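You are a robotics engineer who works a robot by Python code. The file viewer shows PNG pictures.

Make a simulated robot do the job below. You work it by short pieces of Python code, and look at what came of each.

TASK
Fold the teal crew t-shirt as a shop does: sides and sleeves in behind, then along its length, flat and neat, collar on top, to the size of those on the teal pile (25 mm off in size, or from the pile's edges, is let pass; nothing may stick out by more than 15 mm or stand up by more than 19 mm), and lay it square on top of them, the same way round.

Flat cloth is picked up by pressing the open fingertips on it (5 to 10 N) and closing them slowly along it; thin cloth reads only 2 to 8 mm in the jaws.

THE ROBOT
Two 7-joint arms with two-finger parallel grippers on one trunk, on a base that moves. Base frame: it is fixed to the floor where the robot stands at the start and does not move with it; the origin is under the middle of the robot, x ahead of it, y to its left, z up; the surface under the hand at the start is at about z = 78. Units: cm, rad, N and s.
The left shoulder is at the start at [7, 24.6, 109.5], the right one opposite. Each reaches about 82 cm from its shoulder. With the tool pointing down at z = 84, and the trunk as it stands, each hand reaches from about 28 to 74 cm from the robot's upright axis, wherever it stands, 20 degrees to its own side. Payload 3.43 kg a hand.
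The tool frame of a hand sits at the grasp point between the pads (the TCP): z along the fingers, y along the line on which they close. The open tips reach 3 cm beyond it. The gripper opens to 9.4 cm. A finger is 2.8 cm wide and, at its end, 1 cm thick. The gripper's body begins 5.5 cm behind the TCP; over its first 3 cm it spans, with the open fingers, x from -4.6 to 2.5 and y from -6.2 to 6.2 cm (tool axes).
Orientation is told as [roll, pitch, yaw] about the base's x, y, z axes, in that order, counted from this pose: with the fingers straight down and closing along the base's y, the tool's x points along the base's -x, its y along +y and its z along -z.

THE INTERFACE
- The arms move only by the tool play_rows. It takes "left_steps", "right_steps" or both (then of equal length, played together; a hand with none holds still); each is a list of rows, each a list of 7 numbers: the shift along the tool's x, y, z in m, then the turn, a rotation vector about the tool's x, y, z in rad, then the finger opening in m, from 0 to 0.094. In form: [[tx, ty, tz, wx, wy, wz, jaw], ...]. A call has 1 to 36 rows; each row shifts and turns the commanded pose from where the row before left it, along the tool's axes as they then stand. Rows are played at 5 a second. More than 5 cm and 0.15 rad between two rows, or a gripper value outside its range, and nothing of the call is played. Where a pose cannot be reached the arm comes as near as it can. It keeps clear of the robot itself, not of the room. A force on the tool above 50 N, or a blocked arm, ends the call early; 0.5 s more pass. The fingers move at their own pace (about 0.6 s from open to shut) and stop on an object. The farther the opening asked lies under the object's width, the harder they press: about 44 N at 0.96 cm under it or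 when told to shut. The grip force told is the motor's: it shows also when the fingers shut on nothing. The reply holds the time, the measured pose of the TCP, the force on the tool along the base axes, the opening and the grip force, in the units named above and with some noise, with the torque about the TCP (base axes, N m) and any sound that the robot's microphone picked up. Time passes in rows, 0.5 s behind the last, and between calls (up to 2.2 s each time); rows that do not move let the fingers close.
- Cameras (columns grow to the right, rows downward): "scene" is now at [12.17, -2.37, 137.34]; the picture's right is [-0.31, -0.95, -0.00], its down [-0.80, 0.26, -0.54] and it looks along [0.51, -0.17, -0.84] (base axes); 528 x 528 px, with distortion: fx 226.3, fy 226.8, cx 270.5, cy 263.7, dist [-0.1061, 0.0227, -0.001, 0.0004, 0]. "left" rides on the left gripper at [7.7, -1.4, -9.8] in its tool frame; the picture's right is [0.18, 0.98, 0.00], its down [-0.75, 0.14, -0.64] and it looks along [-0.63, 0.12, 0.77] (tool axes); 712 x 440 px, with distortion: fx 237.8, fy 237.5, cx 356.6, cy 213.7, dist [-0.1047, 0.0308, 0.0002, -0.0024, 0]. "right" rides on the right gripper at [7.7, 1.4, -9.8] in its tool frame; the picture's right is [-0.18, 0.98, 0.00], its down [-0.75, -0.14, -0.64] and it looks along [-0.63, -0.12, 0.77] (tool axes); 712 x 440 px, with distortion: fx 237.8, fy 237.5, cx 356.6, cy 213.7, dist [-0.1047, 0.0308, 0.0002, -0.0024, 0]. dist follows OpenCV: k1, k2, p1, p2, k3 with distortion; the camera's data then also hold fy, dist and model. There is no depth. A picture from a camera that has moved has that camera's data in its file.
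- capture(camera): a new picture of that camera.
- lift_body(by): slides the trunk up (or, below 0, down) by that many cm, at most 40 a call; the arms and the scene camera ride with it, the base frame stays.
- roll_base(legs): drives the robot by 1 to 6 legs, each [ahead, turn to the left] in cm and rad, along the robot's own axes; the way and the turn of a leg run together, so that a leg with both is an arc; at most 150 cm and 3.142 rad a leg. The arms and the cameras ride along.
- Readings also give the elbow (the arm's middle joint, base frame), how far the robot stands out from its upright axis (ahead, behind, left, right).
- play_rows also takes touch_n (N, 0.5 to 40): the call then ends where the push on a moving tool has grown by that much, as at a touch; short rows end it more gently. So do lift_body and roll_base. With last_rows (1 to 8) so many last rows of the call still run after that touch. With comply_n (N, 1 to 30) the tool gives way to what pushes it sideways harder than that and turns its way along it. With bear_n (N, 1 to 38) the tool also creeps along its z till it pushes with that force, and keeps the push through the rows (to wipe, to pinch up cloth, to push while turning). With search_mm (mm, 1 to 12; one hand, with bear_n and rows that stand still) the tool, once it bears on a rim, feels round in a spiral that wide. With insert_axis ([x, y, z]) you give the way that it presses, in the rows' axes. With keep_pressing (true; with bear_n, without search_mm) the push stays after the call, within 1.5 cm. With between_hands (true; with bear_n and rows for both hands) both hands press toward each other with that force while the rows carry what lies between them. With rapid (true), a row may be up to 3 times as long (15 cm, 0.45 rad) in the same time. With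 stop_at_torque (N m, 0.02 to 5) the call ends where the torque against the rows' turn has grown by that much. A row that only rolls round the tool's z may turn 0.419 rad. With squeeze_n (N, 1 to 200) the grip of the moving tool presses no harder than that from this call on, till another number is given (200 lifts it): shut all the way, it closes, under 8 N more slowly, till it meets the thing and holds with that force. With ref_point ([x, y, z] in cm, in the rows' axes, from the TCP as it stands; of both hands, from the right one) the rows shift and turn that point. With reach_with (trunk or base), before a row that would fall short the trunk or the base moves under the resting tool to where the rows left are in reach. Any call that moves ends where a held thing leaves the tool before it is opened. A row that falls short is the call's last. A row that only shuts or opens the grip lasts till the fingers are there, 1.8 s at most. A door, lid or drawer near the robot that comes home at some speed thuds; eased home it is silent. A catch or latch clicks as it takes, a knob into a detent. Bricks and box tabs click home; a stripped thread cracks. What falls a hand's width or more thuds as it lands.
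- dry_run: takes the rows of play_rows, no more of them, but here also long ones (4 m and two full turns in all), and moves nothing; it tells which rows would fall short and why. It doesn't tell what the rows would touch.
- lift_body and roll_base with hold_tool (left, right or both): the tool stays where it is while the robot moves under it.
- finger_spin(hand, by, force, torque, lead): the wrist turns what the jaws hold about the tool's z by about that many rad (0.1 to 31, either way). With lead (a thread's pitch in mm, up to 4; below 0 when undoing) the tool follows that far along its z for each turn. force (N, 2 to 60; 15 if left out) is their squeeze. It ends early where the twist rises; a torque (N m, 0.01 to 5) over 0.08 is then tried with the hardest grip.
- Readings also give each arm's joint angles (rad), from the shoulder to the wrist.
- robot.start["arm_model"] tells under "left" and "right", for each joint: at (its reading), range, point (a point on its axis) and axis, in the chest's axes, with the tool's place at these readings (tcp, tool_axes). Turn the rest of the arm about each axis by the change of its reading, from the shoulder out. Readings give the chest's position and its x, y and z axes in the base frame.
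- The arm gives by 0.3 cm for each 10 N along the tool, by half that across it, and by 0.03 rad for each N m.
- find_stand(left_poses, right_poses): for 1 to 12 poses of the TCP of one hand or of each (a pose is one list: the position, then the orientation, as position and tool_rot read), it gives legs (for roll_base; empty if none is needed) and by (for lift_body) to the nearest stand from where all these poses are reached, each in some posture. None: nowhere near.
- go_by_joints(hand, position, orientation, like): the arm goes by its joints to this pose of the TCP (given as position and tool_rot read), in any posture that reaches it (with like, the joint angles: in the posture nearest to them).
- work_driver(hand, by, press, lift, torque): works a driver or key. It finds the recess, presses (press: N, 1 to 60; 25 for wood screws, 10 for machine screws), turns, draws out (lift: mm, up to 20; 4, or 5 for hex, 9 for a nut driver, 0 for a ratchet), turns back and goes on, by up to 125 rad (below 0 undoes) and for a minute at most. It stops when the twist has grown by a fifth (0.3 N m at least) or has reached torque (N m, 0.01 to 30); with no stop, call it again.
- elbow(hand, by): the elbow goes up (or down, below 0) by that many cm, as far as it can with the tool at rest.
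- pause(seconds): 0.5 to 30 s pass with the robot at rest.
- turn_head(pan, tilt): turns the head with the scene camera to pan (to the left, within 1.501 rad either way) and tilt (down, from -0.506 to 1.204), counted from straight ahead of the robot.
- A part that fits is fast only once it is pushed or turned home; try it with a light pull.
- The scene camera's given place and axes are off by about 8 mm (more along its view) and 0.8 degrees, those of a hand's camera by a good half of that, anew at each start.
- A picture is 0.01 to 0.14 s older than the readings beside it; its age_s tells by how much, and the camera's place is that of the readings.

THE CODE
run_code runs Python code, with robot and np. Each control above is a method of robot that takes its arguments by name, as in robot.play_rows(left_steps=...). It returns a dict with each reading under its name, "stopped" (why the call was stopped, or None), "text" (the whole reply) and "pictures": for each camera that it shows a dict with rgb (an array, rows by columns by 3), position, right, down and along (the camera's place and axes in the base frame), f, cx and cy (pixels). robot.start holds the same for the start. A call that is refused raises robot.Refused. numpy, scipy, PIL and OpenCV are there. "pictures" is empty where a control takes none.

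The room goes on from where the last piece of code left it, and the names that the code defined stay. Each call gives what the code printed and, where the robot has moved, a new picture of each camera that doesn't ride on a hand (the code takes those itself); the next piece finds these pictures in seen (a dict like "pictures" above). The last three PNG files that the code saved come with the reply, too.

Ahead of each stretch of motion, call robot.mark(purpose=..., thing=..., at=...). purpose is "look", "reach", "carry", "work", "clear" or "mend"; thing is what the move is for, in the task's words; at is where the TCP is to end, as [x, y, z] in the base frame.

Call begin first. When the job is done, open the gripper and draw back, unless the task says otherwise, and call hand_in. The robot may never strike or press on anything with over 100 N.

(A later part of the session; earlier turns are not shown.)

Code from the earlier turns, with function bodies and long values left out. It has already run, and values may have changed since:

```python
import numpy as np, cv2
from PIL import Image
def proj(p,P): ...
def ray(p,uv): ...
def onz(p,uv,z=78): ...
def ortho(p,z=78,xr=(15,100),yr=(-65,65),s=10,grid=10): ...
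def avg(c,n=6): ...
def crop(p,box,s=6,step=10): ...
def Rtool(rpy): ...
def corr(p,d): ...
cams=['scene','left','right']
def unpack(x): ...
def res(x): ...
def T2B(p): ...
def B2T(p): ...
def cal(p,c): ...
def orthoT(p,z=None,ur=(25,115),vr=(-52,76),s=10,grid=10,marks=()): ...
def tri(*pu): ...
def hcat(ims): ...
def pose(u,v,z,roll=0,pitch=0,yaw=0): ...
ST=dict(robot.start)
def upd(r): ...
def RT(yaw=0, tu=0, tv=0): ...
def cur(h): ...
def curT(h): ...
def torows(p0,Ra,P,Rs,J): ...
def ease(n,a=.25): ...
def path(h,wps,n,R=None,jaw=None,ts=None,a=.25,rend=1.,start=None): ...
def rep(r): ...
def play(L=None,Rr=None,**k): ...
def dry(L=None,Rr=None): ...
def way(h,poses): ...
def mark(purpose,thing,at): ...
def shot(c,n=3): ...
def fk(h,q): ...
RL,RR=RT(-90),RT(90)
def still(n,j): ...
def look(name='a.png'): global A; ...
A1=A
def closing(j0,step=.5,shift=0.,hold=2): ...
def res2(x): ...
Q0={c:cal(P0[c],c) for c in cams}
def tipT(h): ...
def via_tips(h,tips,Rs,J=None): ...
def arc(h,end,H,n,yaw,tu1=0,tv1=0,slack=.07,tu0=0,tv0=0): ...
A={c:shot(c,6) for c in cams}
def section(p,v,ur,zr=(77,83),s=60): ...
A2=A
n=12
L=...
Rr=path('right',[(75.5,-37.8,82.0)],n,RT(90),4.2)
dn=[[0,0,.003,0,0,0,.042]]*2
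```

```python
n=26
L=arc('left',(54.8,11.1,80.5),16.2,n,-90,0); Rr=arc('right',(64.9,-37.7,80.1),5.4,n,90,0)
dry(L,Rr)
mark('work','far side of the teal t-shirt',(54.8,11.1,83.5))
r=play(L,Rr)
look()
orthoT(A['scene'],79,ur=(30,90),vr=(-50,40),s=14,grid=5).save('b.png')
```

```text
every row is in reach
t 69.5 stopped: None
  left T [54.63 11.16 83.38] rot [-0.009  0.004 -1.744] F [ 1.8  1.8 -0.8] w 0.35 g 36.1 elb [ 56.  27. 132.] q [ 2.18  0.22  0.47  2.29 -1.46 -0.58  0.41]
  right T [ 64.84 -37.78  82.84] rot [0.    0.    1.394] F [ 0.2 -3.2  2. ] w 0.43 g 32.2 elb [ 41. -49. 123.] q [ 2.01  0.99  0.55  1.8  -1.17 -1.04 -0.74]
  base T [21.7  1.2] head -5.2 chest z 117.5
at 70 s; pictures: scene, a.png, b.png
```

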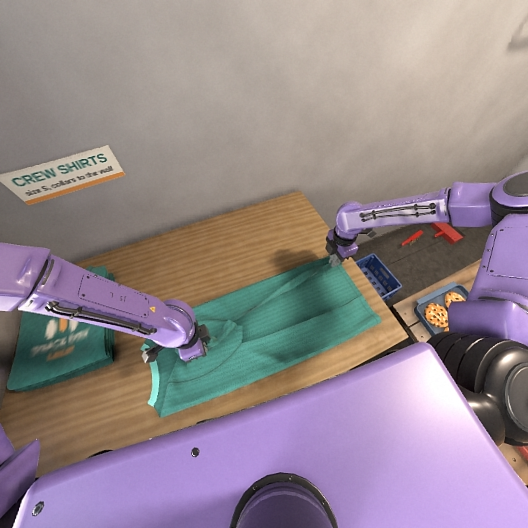

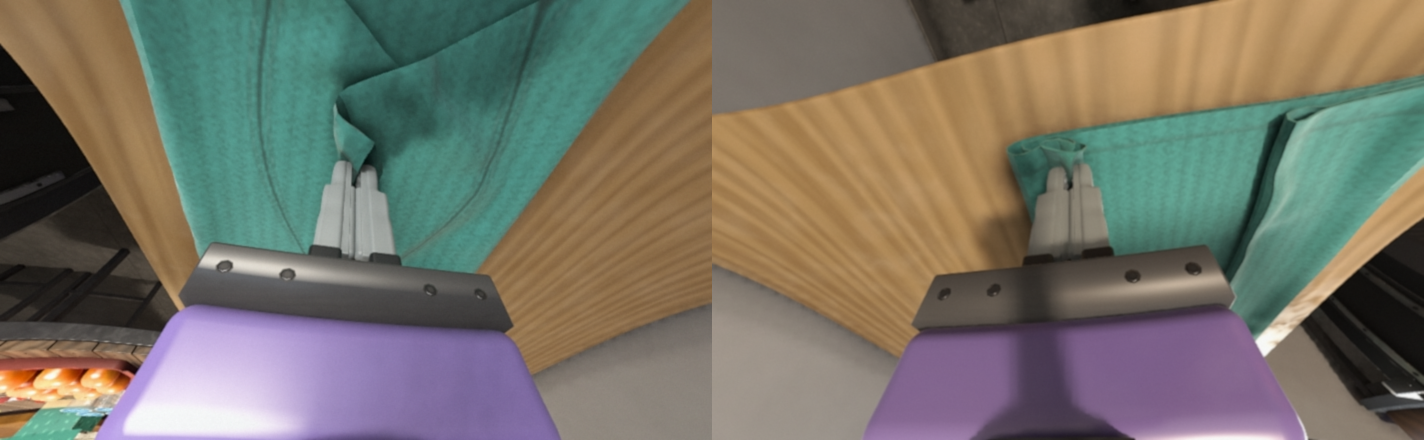

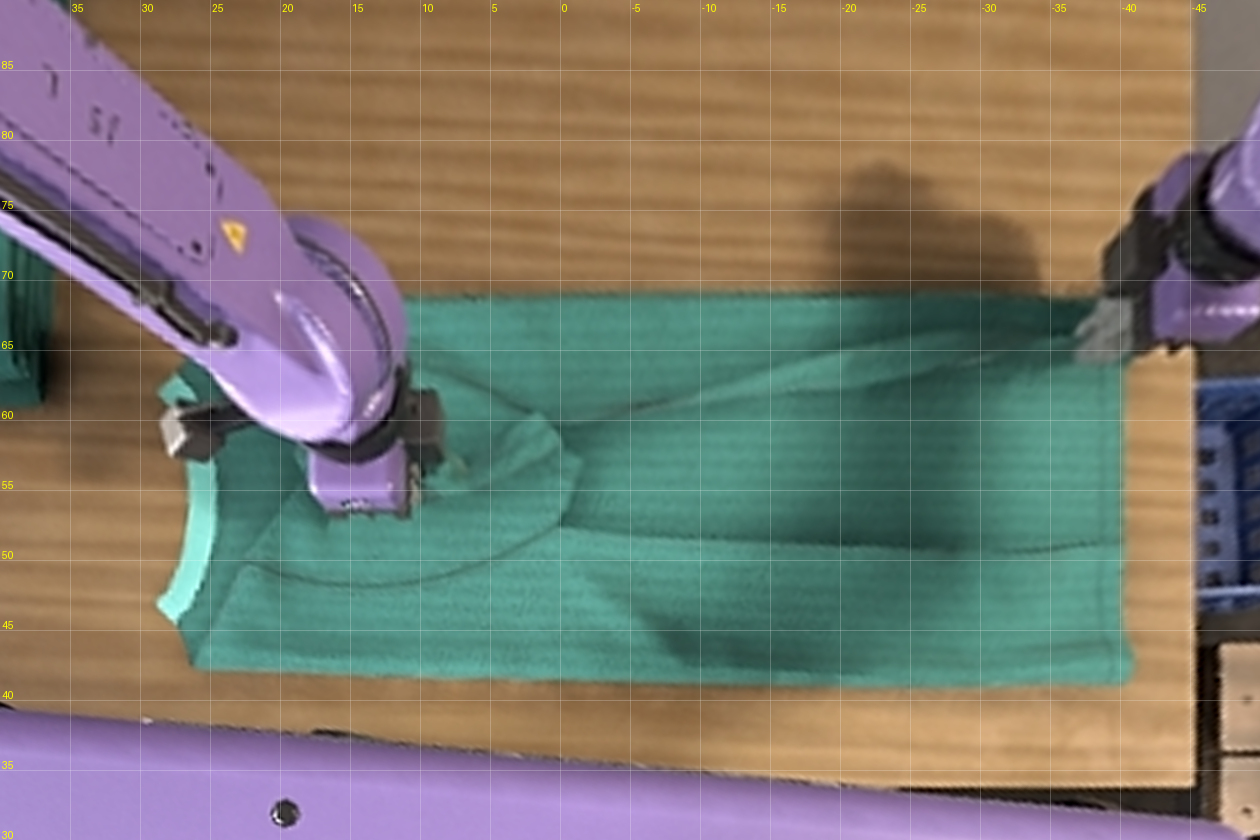

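```python
def tcp_for(padT,R,jaw,side):
    # TCP (table frame) such that the pad's tip edge of the finger on the tool's y side lies at padT
    return B2T(T2B(padT)-R@np.array([0,side*jaw/2,3.]))
mark('work','far sleeve and far hem corner of the teal t-shirt',(56.5,11.2,84.3))
n=6
RLb,RRb=RT(-90,-12),RT(90,-10)
L=path('left',[tcp_for((59.2,11.3,80.7),RLb,6,1)],n,RLb,[1.2,2.4,3.6,4.8,5.6,6])
Rr=path('right',[tcp_for((68.2,-37.8,80.3),RRb,5.5,-1)],n,RRb,[1.2,2.4,3.6,4.6,5.1,5.5])
r=play(L,Rr)
look()
orthoT(A['scene'],79,ur=(30,90),vr=(-50,40),s=14,grid=5).save('b.png')
```

```text
t 71.1 stopped: None
  left T [56.92 11.3  84.23] rot [-0.209 -0.002 -1.744] F [ 1.1  2.8 -0.3] w 5.97 g 0.0 elb [ 57.  32. 129.] q [ 2.09  0.4   0.56  2.12 -0.94 -0.83 -0.09]
  right T [ 66.02 -37.77  83.72] rot [0.173 0.    1.4  ] F [-0.5 -3.7  2.1] w 5.54 g 0.0 elb [ 44. -47. 123.] q [ 1.95  0.86  0.59  1.62 -0.87 -1.24 -0.82]
  base T [21.7  1.2] head -5.2 chest z 117.5
at 71 s; pictures: scene, a.png, b.png
```

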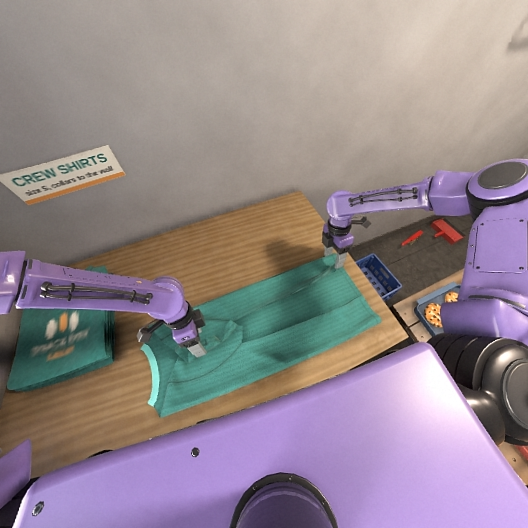

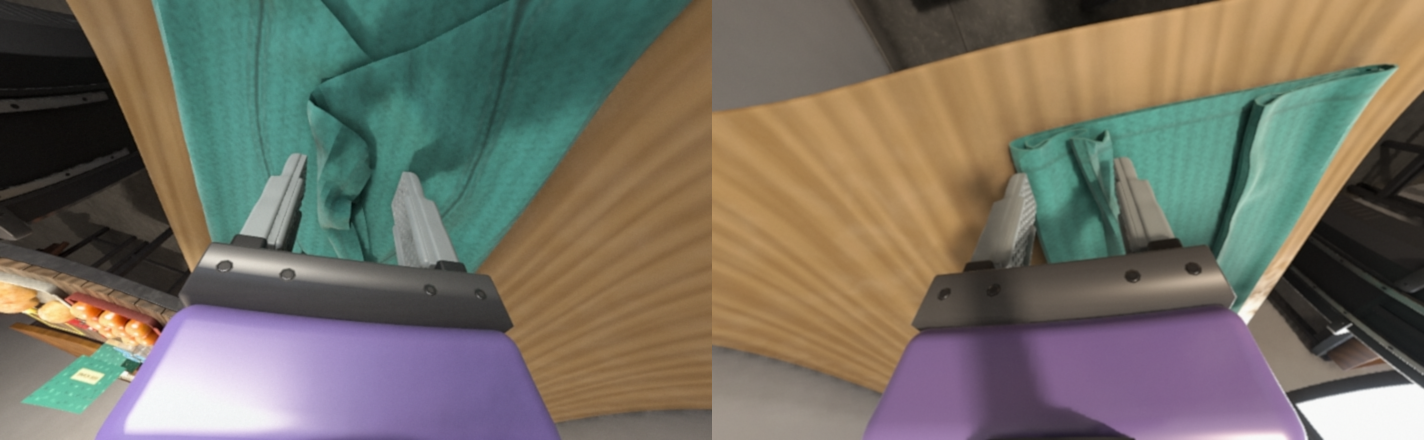

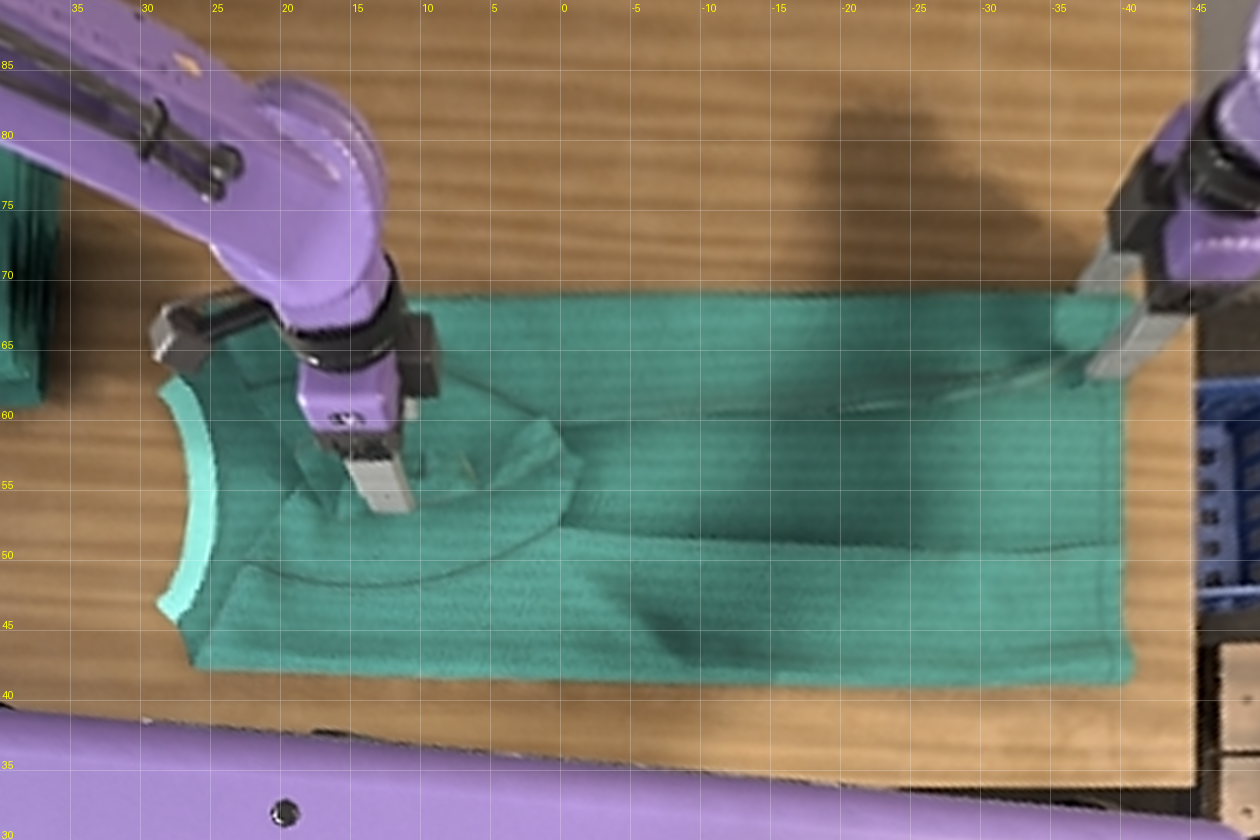

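```python
n=22
L=path('left',[tcp_for(p,RLb,6,1) for p in[(58,11.3,80.2),(53,11.3,80.1),(45.5,11.3,80.05)]],n,RLb,a=.15)
Rr=path('right',[tcp_for(p,RRb,5.5,-1) for p in[(66.6,-37.8,79.75),(64.5,-37.8,79.5),(58,-37.8,79.4)]],n,RRb,a=.15)
dry(L,Rr)
mark('work','far sleeve and far hem corner of the teal t-shirt',tcp_for((45.5,11.3,80.05),RLb,6,1))
r=play(L,Rr)
look()
orthoT(A['scene'],79,ur=(30,90),vr=(-50,40),s=14,grid=5).save('b.png')
```

```text
every row is in reach
t 76.0 stopped: None
  left T [43.26 11.31 83.61] rot [-0.209 -0.002 -1.744] F [ 1.6  2.9 -0.4] w 5.97 g 0.1 elb [ 56.  24. 132.] q [ 2.18  0.11  0.5   2.49 -1.48 -0.45  0.55]
  right T [ 55.86 -37.86  82.81] rot [0.171 0.    1.4  ] F [-0.5 -3.5  2.4] w 5.54 g 0.1 elb [ 36. -51. 122.] q [ 2.17  1.14  0.38  2.   -1.16 -1.22 -0.66]
  base T [21.7  1.2] head -5.2 chest z 117.39
at 76 s; pictures: scene, a.png, b.png
```

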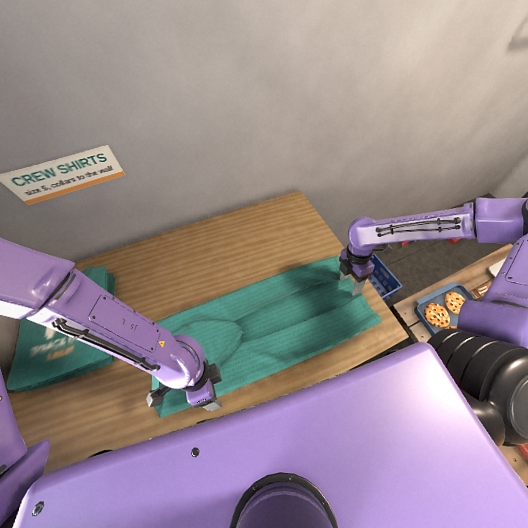

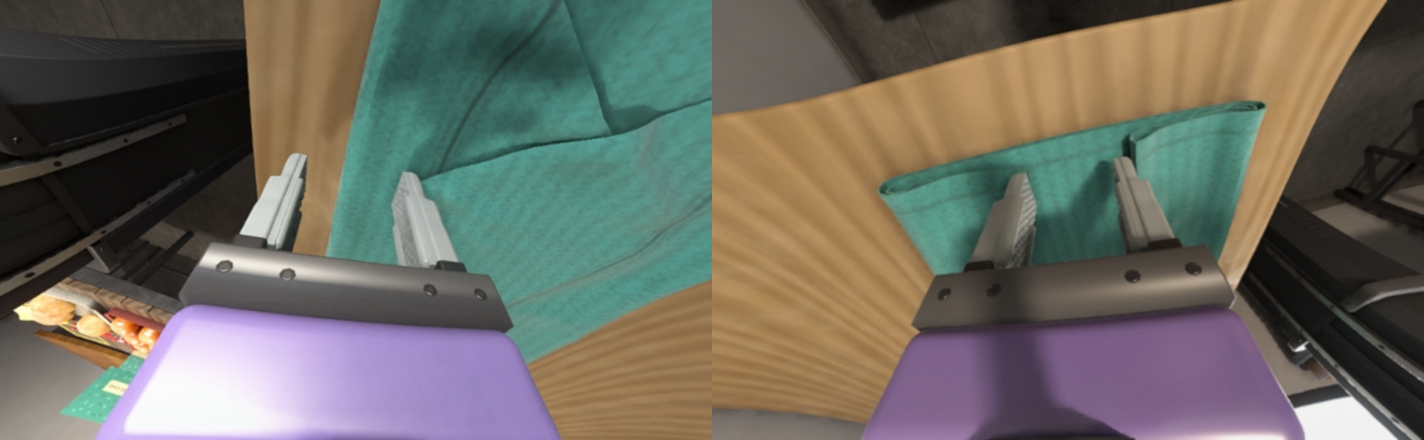

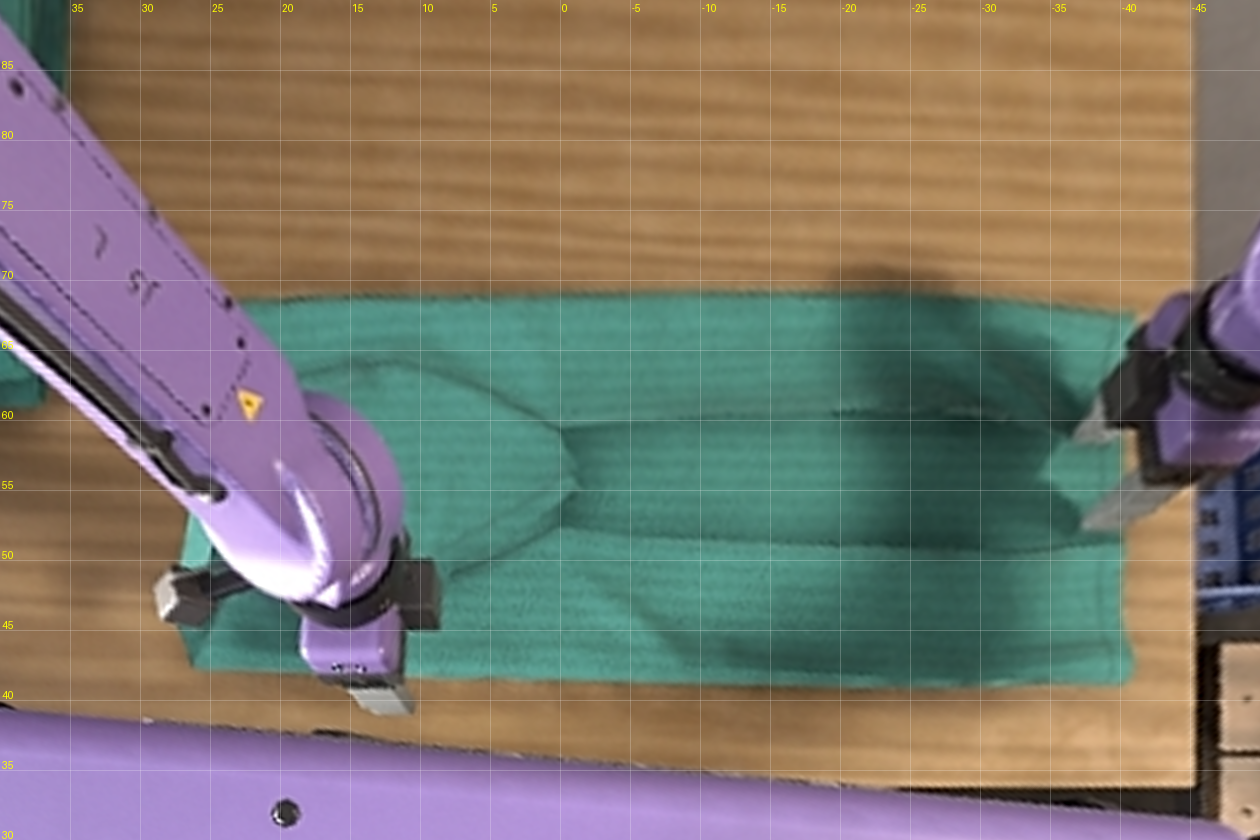

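```python
mark('reach','hem of the teal t-shirt',(63.3,-37,85))
n=14
L=path('left',[(44.5,11.5,86.5),(58,13,90),(75,15.4,91)],n,RT(-133),list(np.r_[6,6,6,5.5,5,[4.6]*9]))
Rr=path('right',[(55.2,-37.9,85.2),(48,-37.8,86.5)],n,RT(0),list(np.r_[5.5,5.5,5.5,5,[4.6]*10]))
dry(L,Rr)
r=play(L,Rr)
look('c.png'); A3=A
r=upd(robot.roll_base(legs=[[-7,-0.82]],hold_tool='right')); rep(r)
look()
o=[orthoT(p['scene'],79,ur=(35,75),vr=(-50,40),s=14,grid=5) for p in (A3,A)]
im=Image.new('RGB',(o[0].width,o[0].height*2)); im.paste(o[0],(0,0)); im.paste(o[1],(0,o[0].height)); im.save('b.png')
```

```text
every row is in reach
t 79.3 stopped: None
  left T [75.02 15.29 90.95] rot [-2.000e-03 -2.000e-03 -2.494e+00] F [ 3.4  3.2 -1.4] w 4.56 g 0.0 elb [ 56.  37. 127.] q [ 2.06  0.57  0.72  1.7  -0.85 -1.17 -1.08]
  right T [ 47.95 -37.77  86.62] rot [-0.005  0.002 -0.178] F [ 0.3 -0.   0. ] w 4.56 g 0.0 elb [ 33. -47. 134.] q [ 2.82  0.84 -0.39  2.42 -1.42 -0.65  0.91]
  base T [21.7  1.2] head -5.2 chest z 117.4
t 86.6 stopped: None
  left T [ 63.11 -24.64  90.91] rot [-0.004  0.     2.976] F [ 4.8 -0.5 -0.7] w 4.56 g 0.0 elb [ 65.   4. 128.] q [ 2.06  0.56  0.71  1.7  -0.85 -1.16 -1.09]
  right T [ 48.58 -37.54  86.56] rot [ 0.     0.012 -0.169] F [-1.8 -2.4  0.8] w 4.56 g 0.1 elb [ 20. -38. 123.] q [ 1.82  0.02  0.84  1.29 -0.73 -1.18  0.43]
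  base T [16.  4.] head -51.9 chest z 117.37
at 87 s; pictures: scene, c.png, a.png, b.png
```

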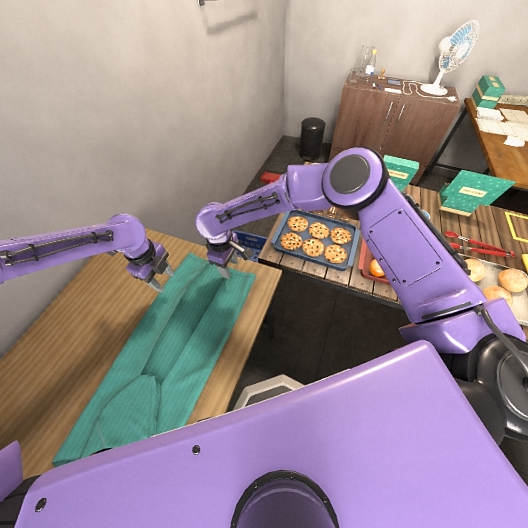

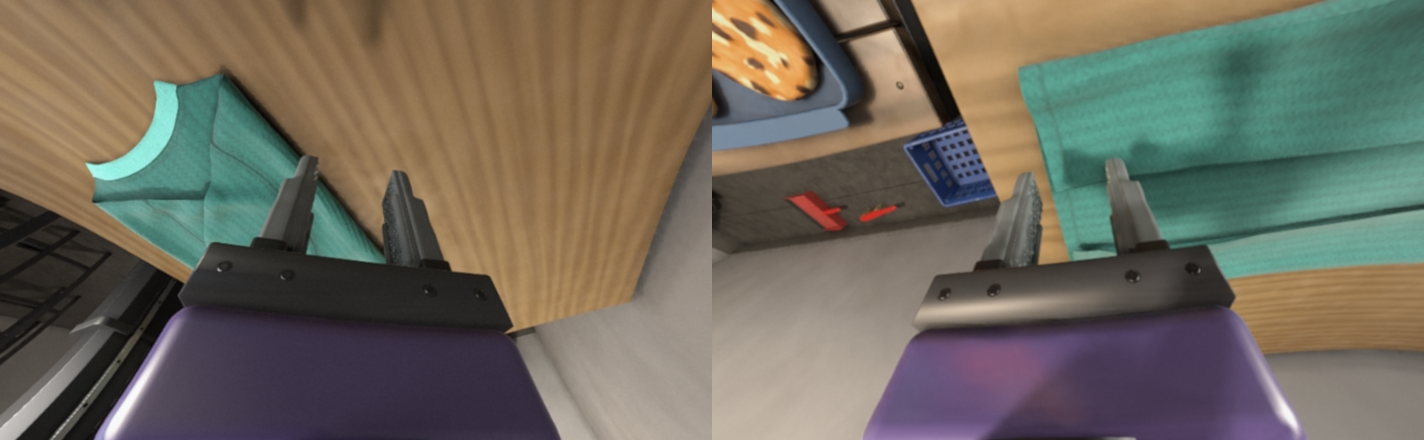

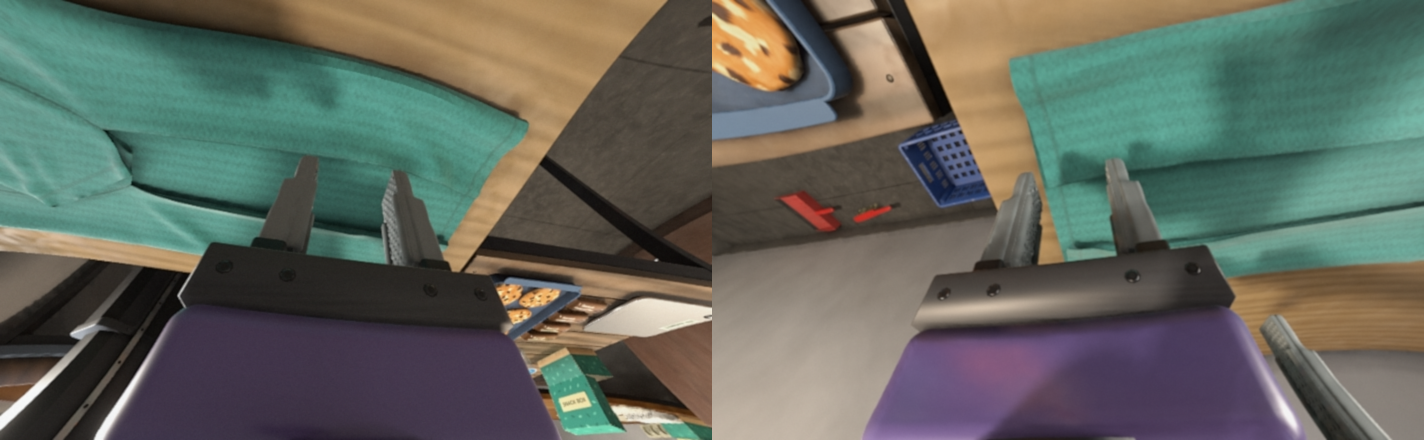

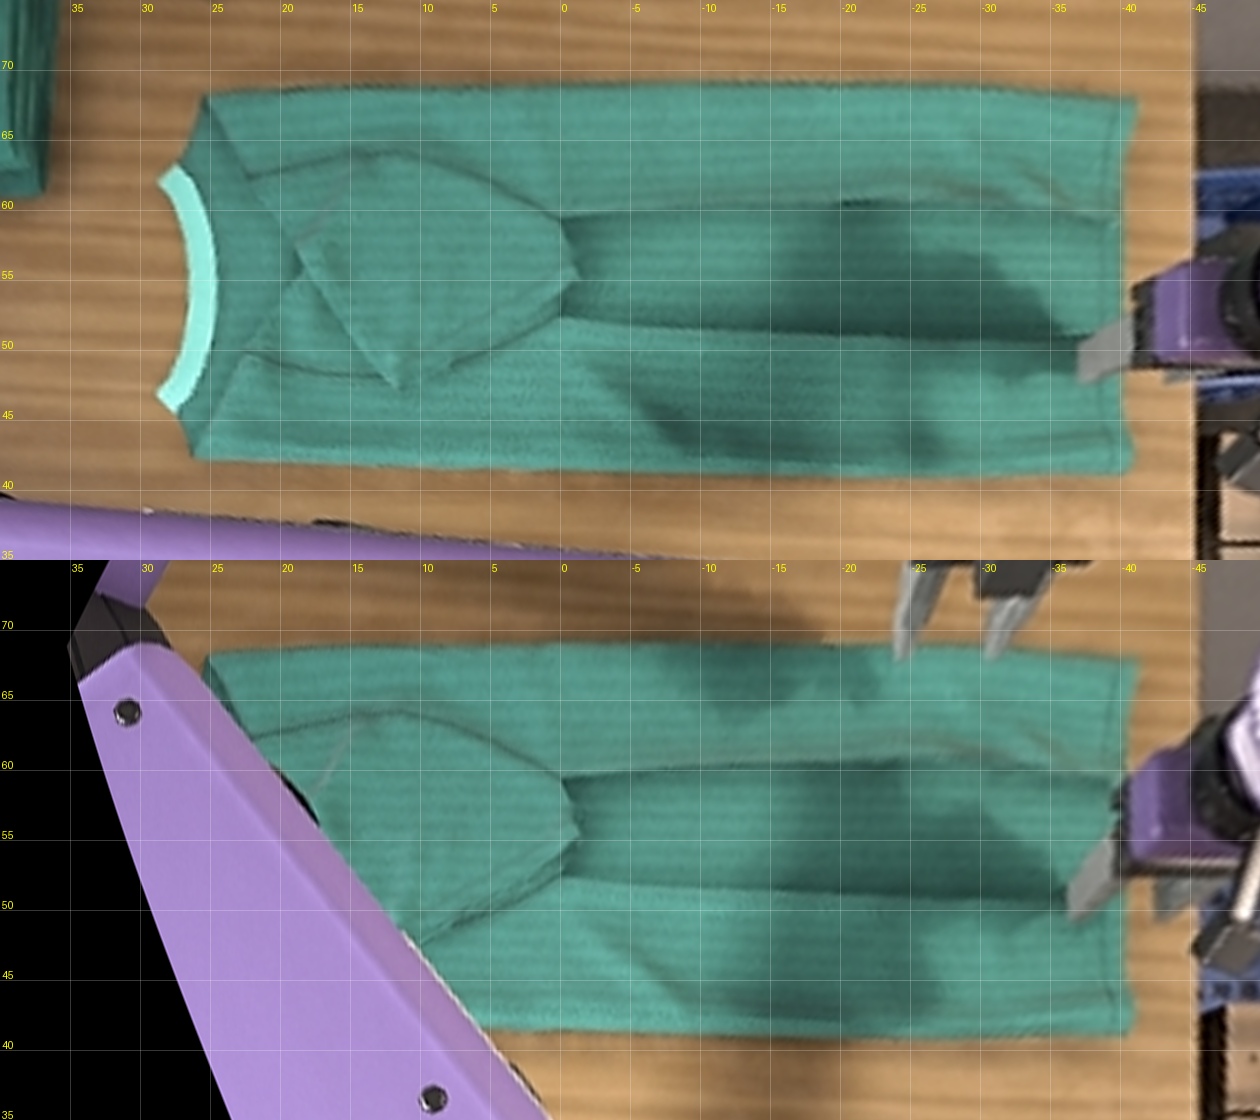

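```python
n=10
L=path('left',[(63.3,-33,87),(63.4,-36.8,83.2)],n,RT(-180)); Rr=path('right',[(46.4,-36.9,85),(45.9,-36.8,83.2)],n,RT(0))
dry(L,Rr)
r=play(L,Rr)
look()
hcat([orthoT(A['left'],78.9,(50,74),(-48,-24),26,2),orthoT(A['right'],78.9,(36,60),(-48,-24),26,2)]).save('b.png')
orthoT(A3['left'],78.5,(38,72),(10,34),26,2).save('c.png')
```

```text
every row is in reach
t 89.0 stopped: None
  left T [ 63.41 -36.74  83.19] rot [-2.000e-03  0.000e+00  2.969e+00] F [ 5.1  1.3 -0.3] w 4.56 g 0.1 elb [ 60.  -7. 118.] q [ 1.66  0.16  0.82  0.98 -0.69 -1.22 -1.28]
  right T [ 45.89 -36.84  83.2 ] rot [ 0.002  0.003 -0.168] F [-1.6 -2.2  1.4] w 4.56 g 0.0 elb [ 19. -39. 122.] q [ 1.81  0.06  0.78  1.4  -0.82 -1.04  0.45]
  base T [16.  4.] head -51.9 chest z 117.37
at 89 s; pictures: scene, a.png, b.png, c.png
```

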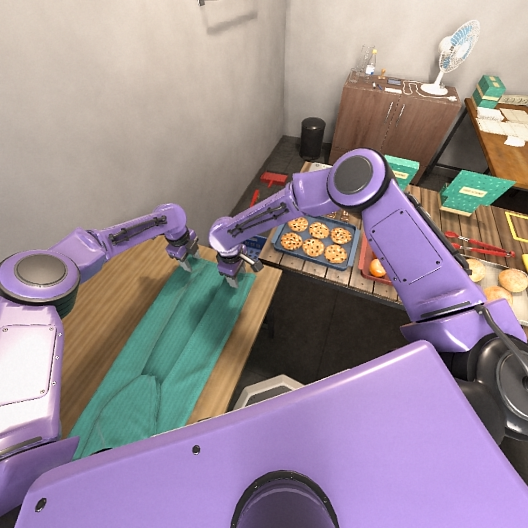

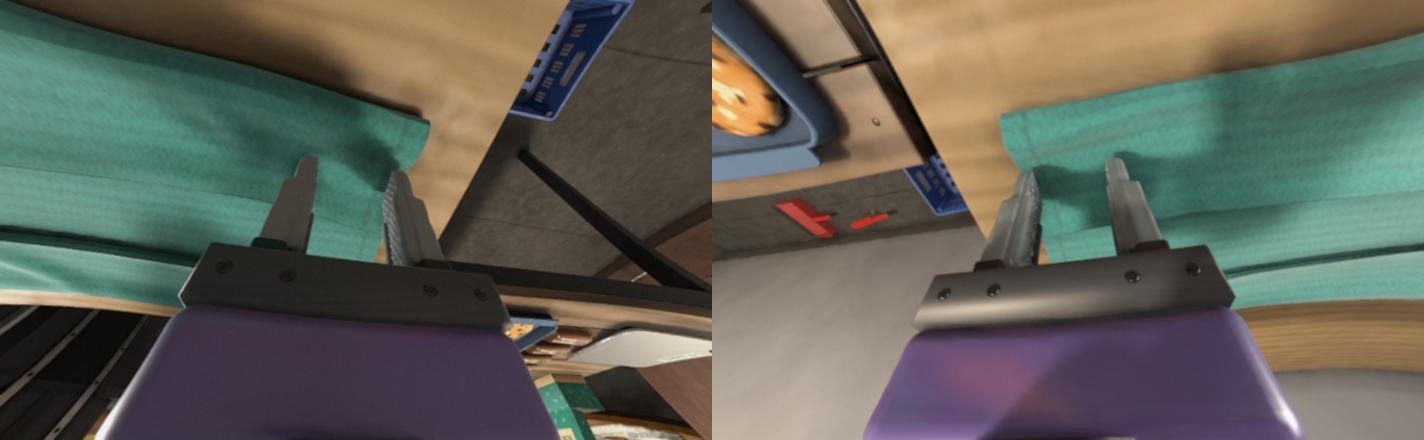

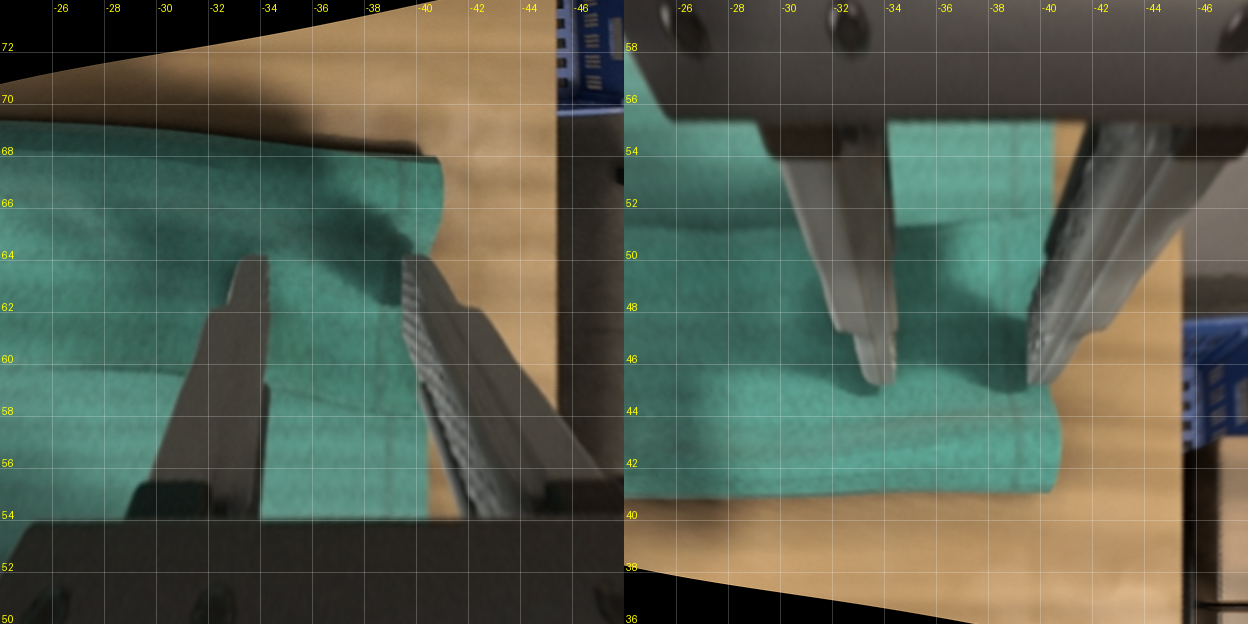

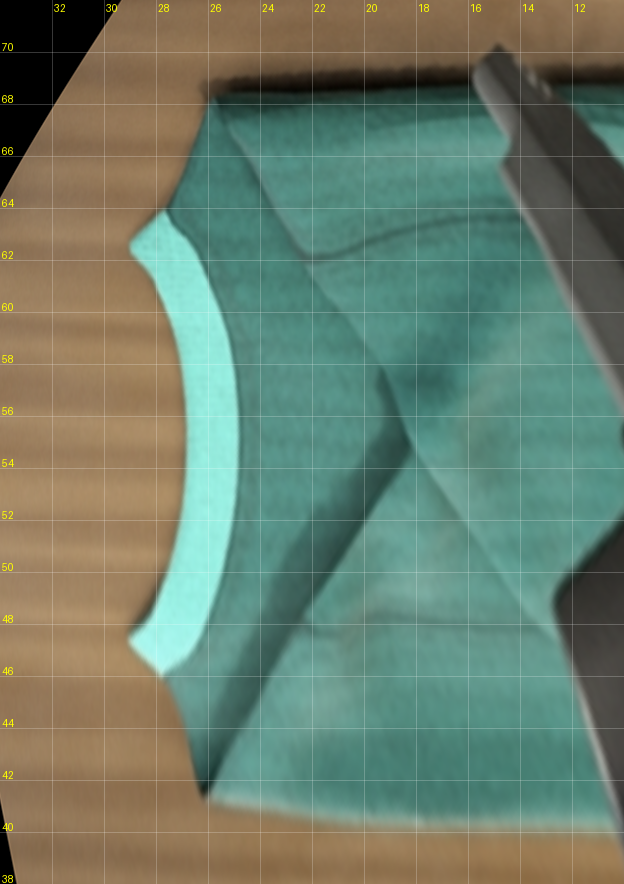

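```python
mark('work','hem of the teal t-shirt',(63.4,-34.6,81.5))
dn=[[0,0,.005,0,0,0,.046]]*3
r=play(dn+still(5,4.6)+closing(4.6,.35,-.95,hold=3),dn+still(5,4.6)+closing(4.6,.35,.95,hold=3),bear_n=8)
look()
orthoT(A['scene'],79,ur=(35,75),vr=(-50,40),s=14,grid=5).save('b.png')
```

```text
t 94.0 stopped: None
  left T [ 63.34 -34.79  81.45] rot [0.007 0.005 2.971] F [ 4.5 -3.1  7.1] w 0.82 g 19.9 elb [ 61.  -6. 118.] q [ 1.67  0.21  0.77  1.08 -0.74 -1.12 -1.27]
  right T [ 45.91 -34.68  81.49] rot [-0.004 -0.007 -0.176] F [-2.1 -4.6  8.1] w 0.78 g 21.4 elb [ 20. -38. 122.] q [ 1.8   0.    0.75  1.42 -0.86 -0.97  0.5 ]
  base T [16.  4.] head -51.9 chest z 117.38
at 94 s; pictures: scene, a.png, b.png
```

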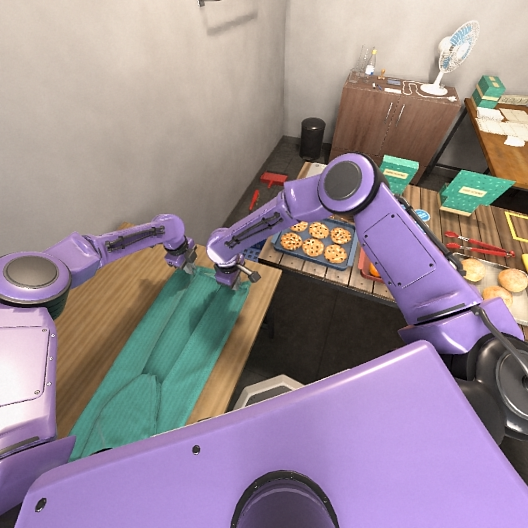

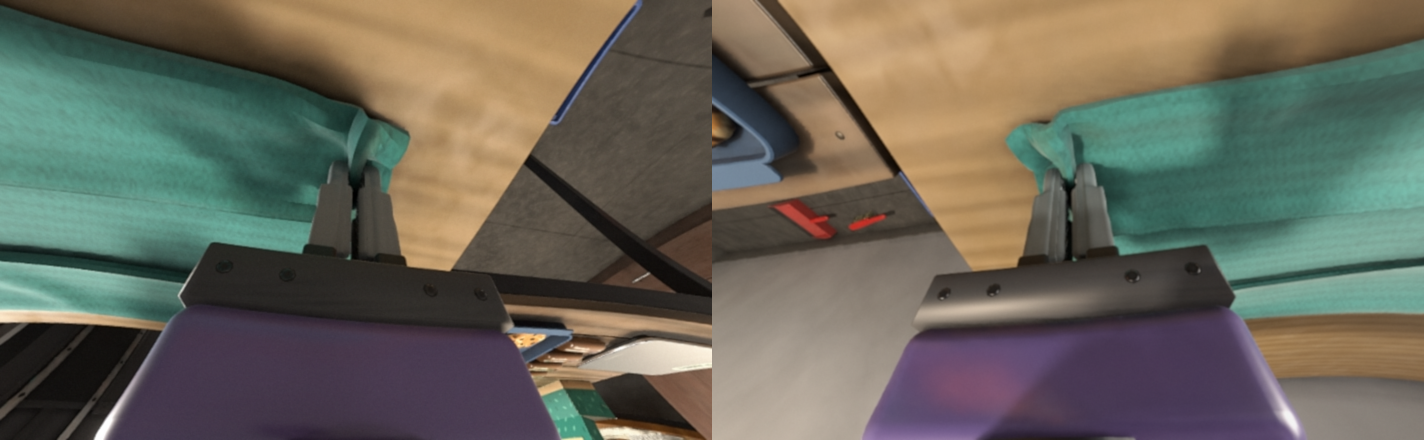

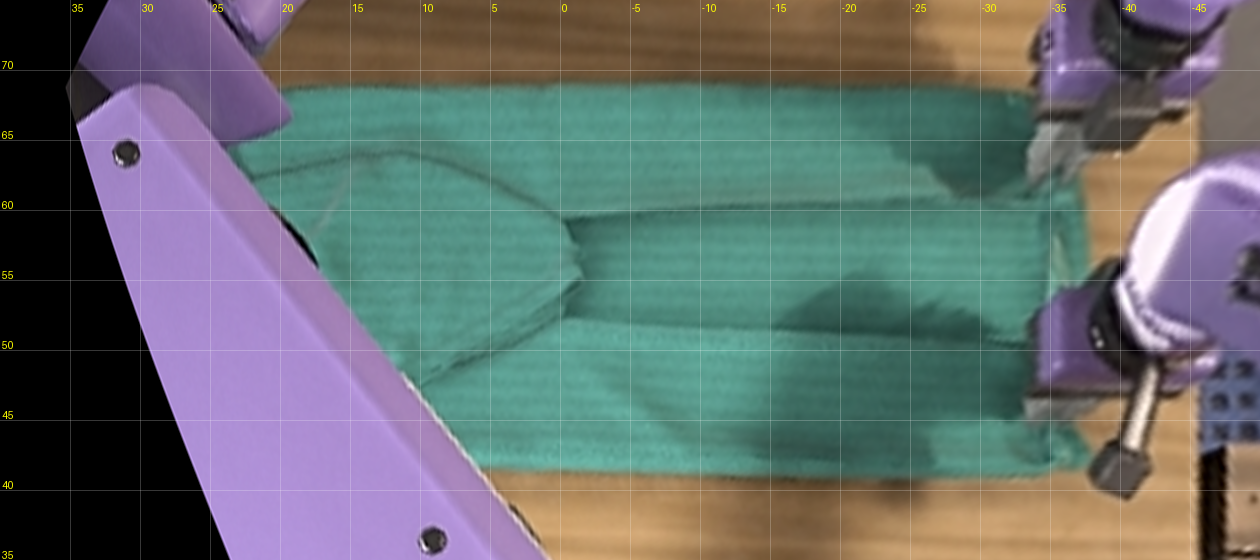

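```python
n=22
def wp(u,pts): return [(u,v,z+3) for v,z in pts]
pts=[(-32.5,82.5),(-24,92),(-15,100.5),(-9,104.8)]
L=path('left',wp(63.5,pts),n,RT(-180)); Rr=path('right',wp(45.9,pts),n,RT(0))
dry(L,Rr)
```

```text
every row is in reach
at 94 s; pictures: scene
```

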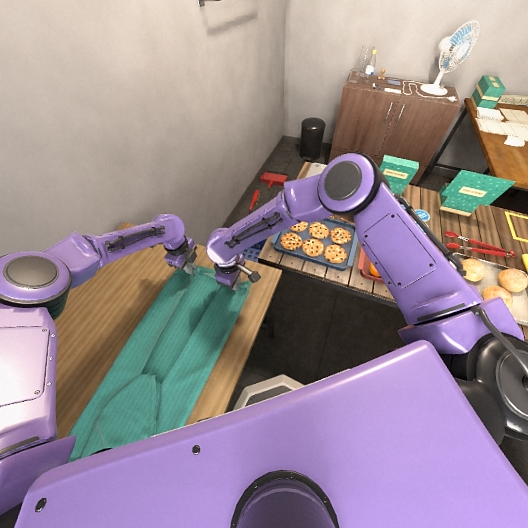

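```python
mark('work','hem of the teal t-shirt',(63.5,-9,107.8))
r=play(L,Rr)
look('c.png'); Image.fromarray(A['scene']['rgb']).resize((900,900),Image.LANCZOS).save('b.png')
if r['stopped'] is None and ST['left_gripper_width']>.5 and ST['right_gripper_width']>.5:
    r=upd(robot.roll_base(legs=[[-7.3,0.70]],hold_tool='both')); rep(r)
    look()
```

```text
t 98.9 stopped: None
  left T [ 63.79  -8.86 107.39] rot [ 0.    -0.007  2.969] F [ 4.8 -0.3 -2. ] w 0.78 g 19.2 elb [ 64.  25. 129.] q [ 2.81  1.15  0.51  2.18 -0.62 -1.76 -0.94]
  right T [ 45.94  -8.95 107.5 ] rot [ 0.005  0.004 -0.169] F [-0.9 -1.6  0.2] w 0.78 g 20.8 elb [ 19. -26. 138.] q [ 2.43 -0.2   1.27  1.66 -0.29 -1.36  1.01]
  base T [16.  4.] head -51.9 chest z 117.41
t 106.0 stopped: None
  left T [ 63.72  -9.16 107.41] rot [-0.005 -0.003  2.965] F [ 3.8  4.1 -1.1] w 0.78 g 19.3 elb [ 46.  19. 128.] q [ 2.01 -0.11  1.09  0.92 -0.35 -1.77 -1.51]
  right T [ 45.97  -9.13 107.5 ] rot [ 0.005  0.007 -0.173] F [-0.  -1.1 -0.1] w 0.78 g 20.7 elb [ 24. -31. 140.] q [ 2.65  0.42  0.78  2.09 -0.37 -1.28  1.19]
  base T [10.2  7.7] head -12.0 chest z 117.3
at 106 s; pictures: scene, c.png, b.png, a.png
```

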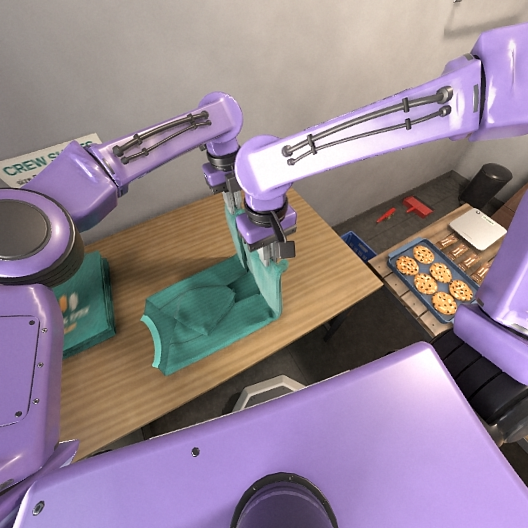

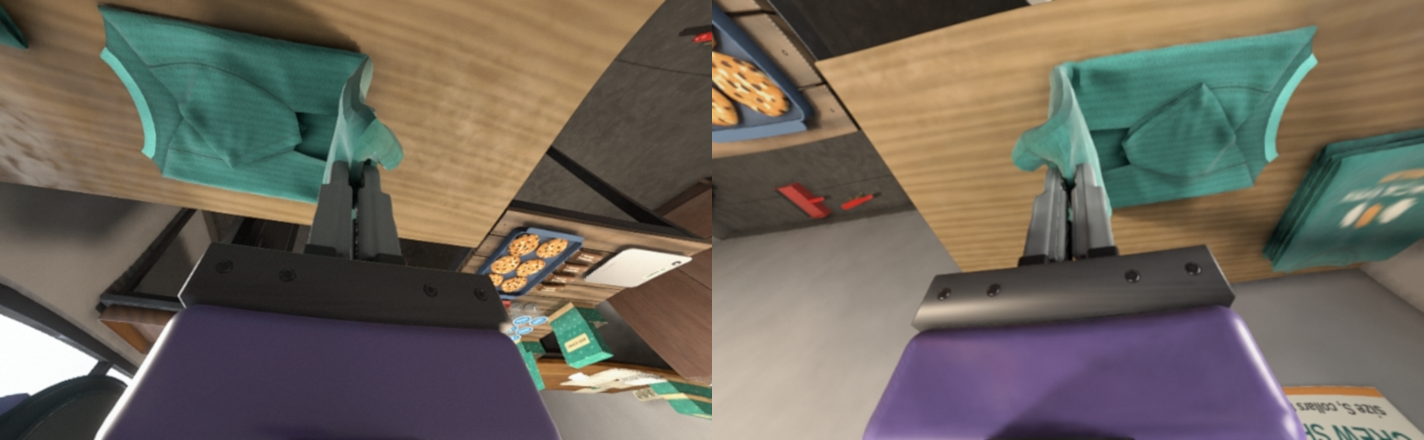

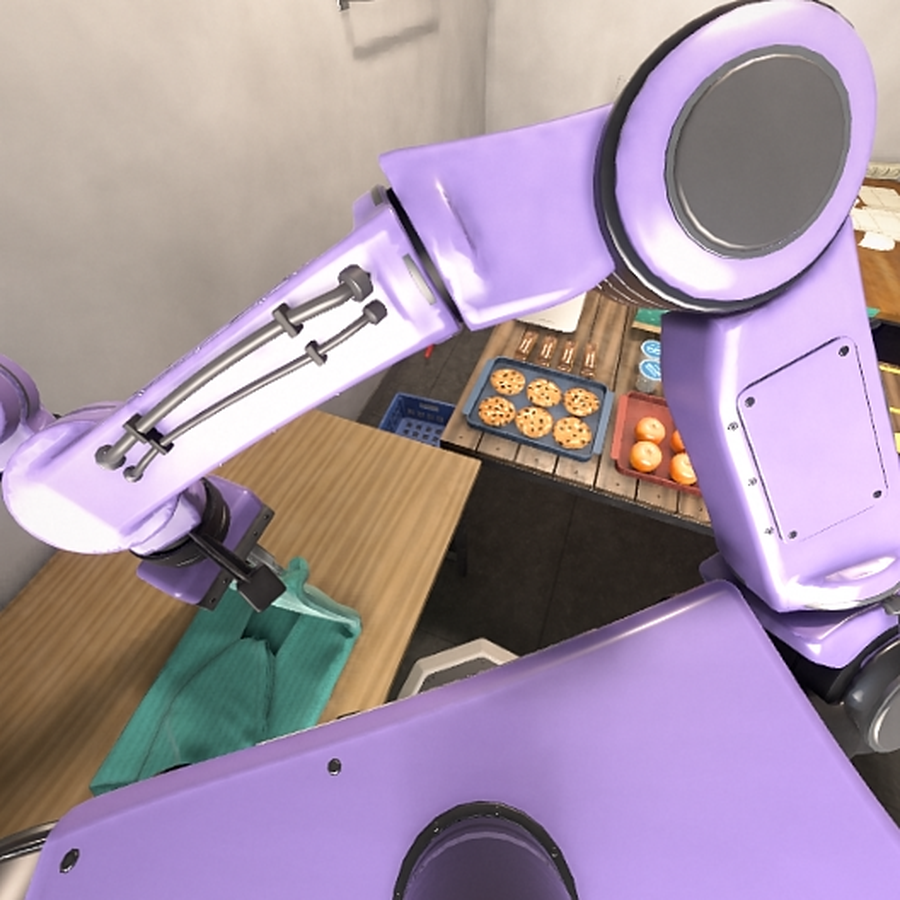

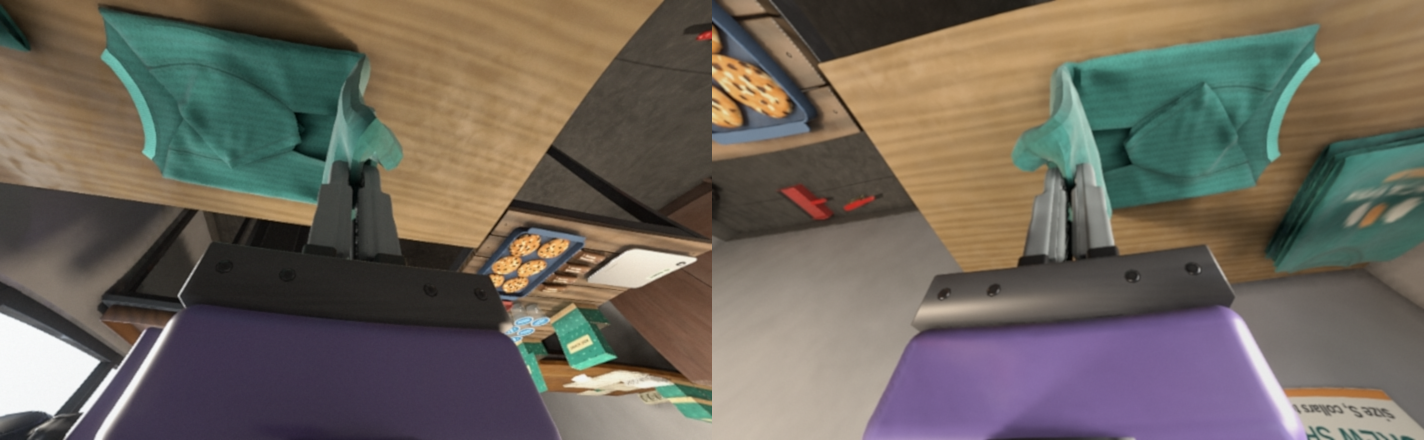

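```python
hcat([orthoT(A[c],78.6,(36,74),(-14,34),10,5) for c in cams]).save('b.png')
pts=[(-4,105.3),(2.5,102),(10.5,95),(18,86.5),(22.0,81.3)]
n=26
us=np.linspace(0,1,5)
L=path('left',[(63.7+.3*k,v,z+3) for k,(v,z) in zip(us,pts)],n,RT(-180)); Rr=path('right',[(45.95+.4*k,v,z+3) for k,(v,z) in zip(us,pts)],n,RT(0))
dry(L,Rr)
```

```text
every row is in reach
at 106 s; pictures: scene, b.png
```

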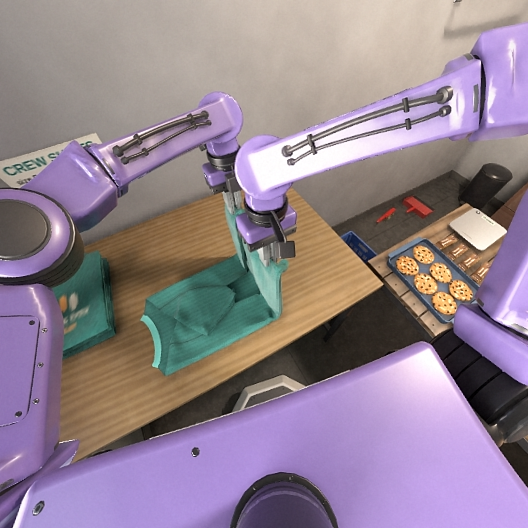

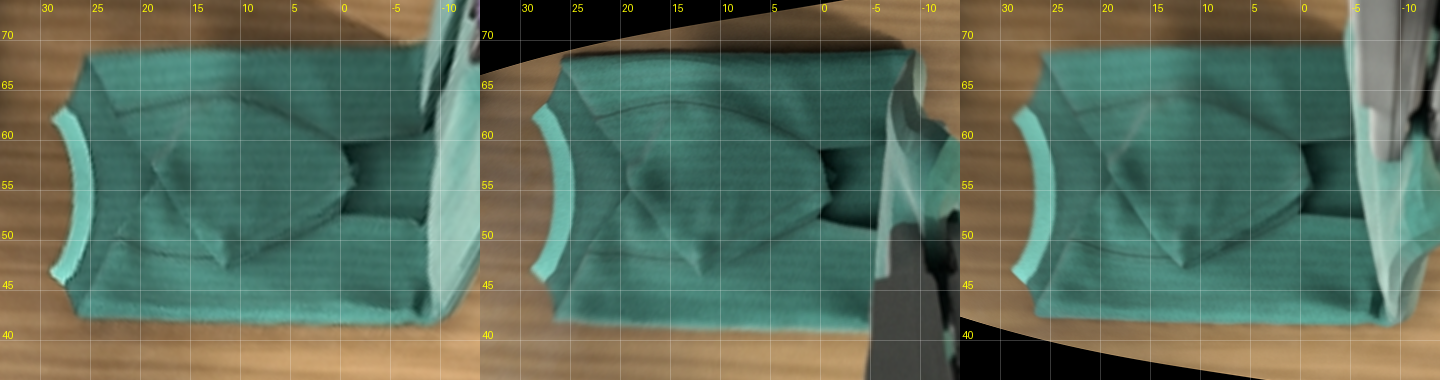

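```python
mark('work','hem of the teal t-shirt',(64,22,84.3))
r=play(L,Rr)
look()
orthoT(A['scene'],79.5,ur=(34,78),vr=(-14,40),s=20,grid=5).save('b.png')
```

```text
t 113.1 stopped: None
  left T [64.01 22.01 84.36] rot [0.    0.    2.971] F [ 3.3  2.9 -0.3] w 0.78 g 19.0 elb [ 47.  44. 122.] q [ 1.87  0.77  0.78  1.72 -1.11 -1.14 -1.8 ]
  right T [46.33 22.04 84.29] rot [ 0.002  0.    -0.173] F [-0.1 -0.5  0.5] w 0.78 g 20.7 elb [ 39. -10. 112.] q [ 1.41 -0.39  1.28  1.23 -1.18 -1.55  1.9 ]
  base T [10.2  7.7] head -12.0 chest z 117.29
at 114 s; pictures: scene, a.png, b.png
```

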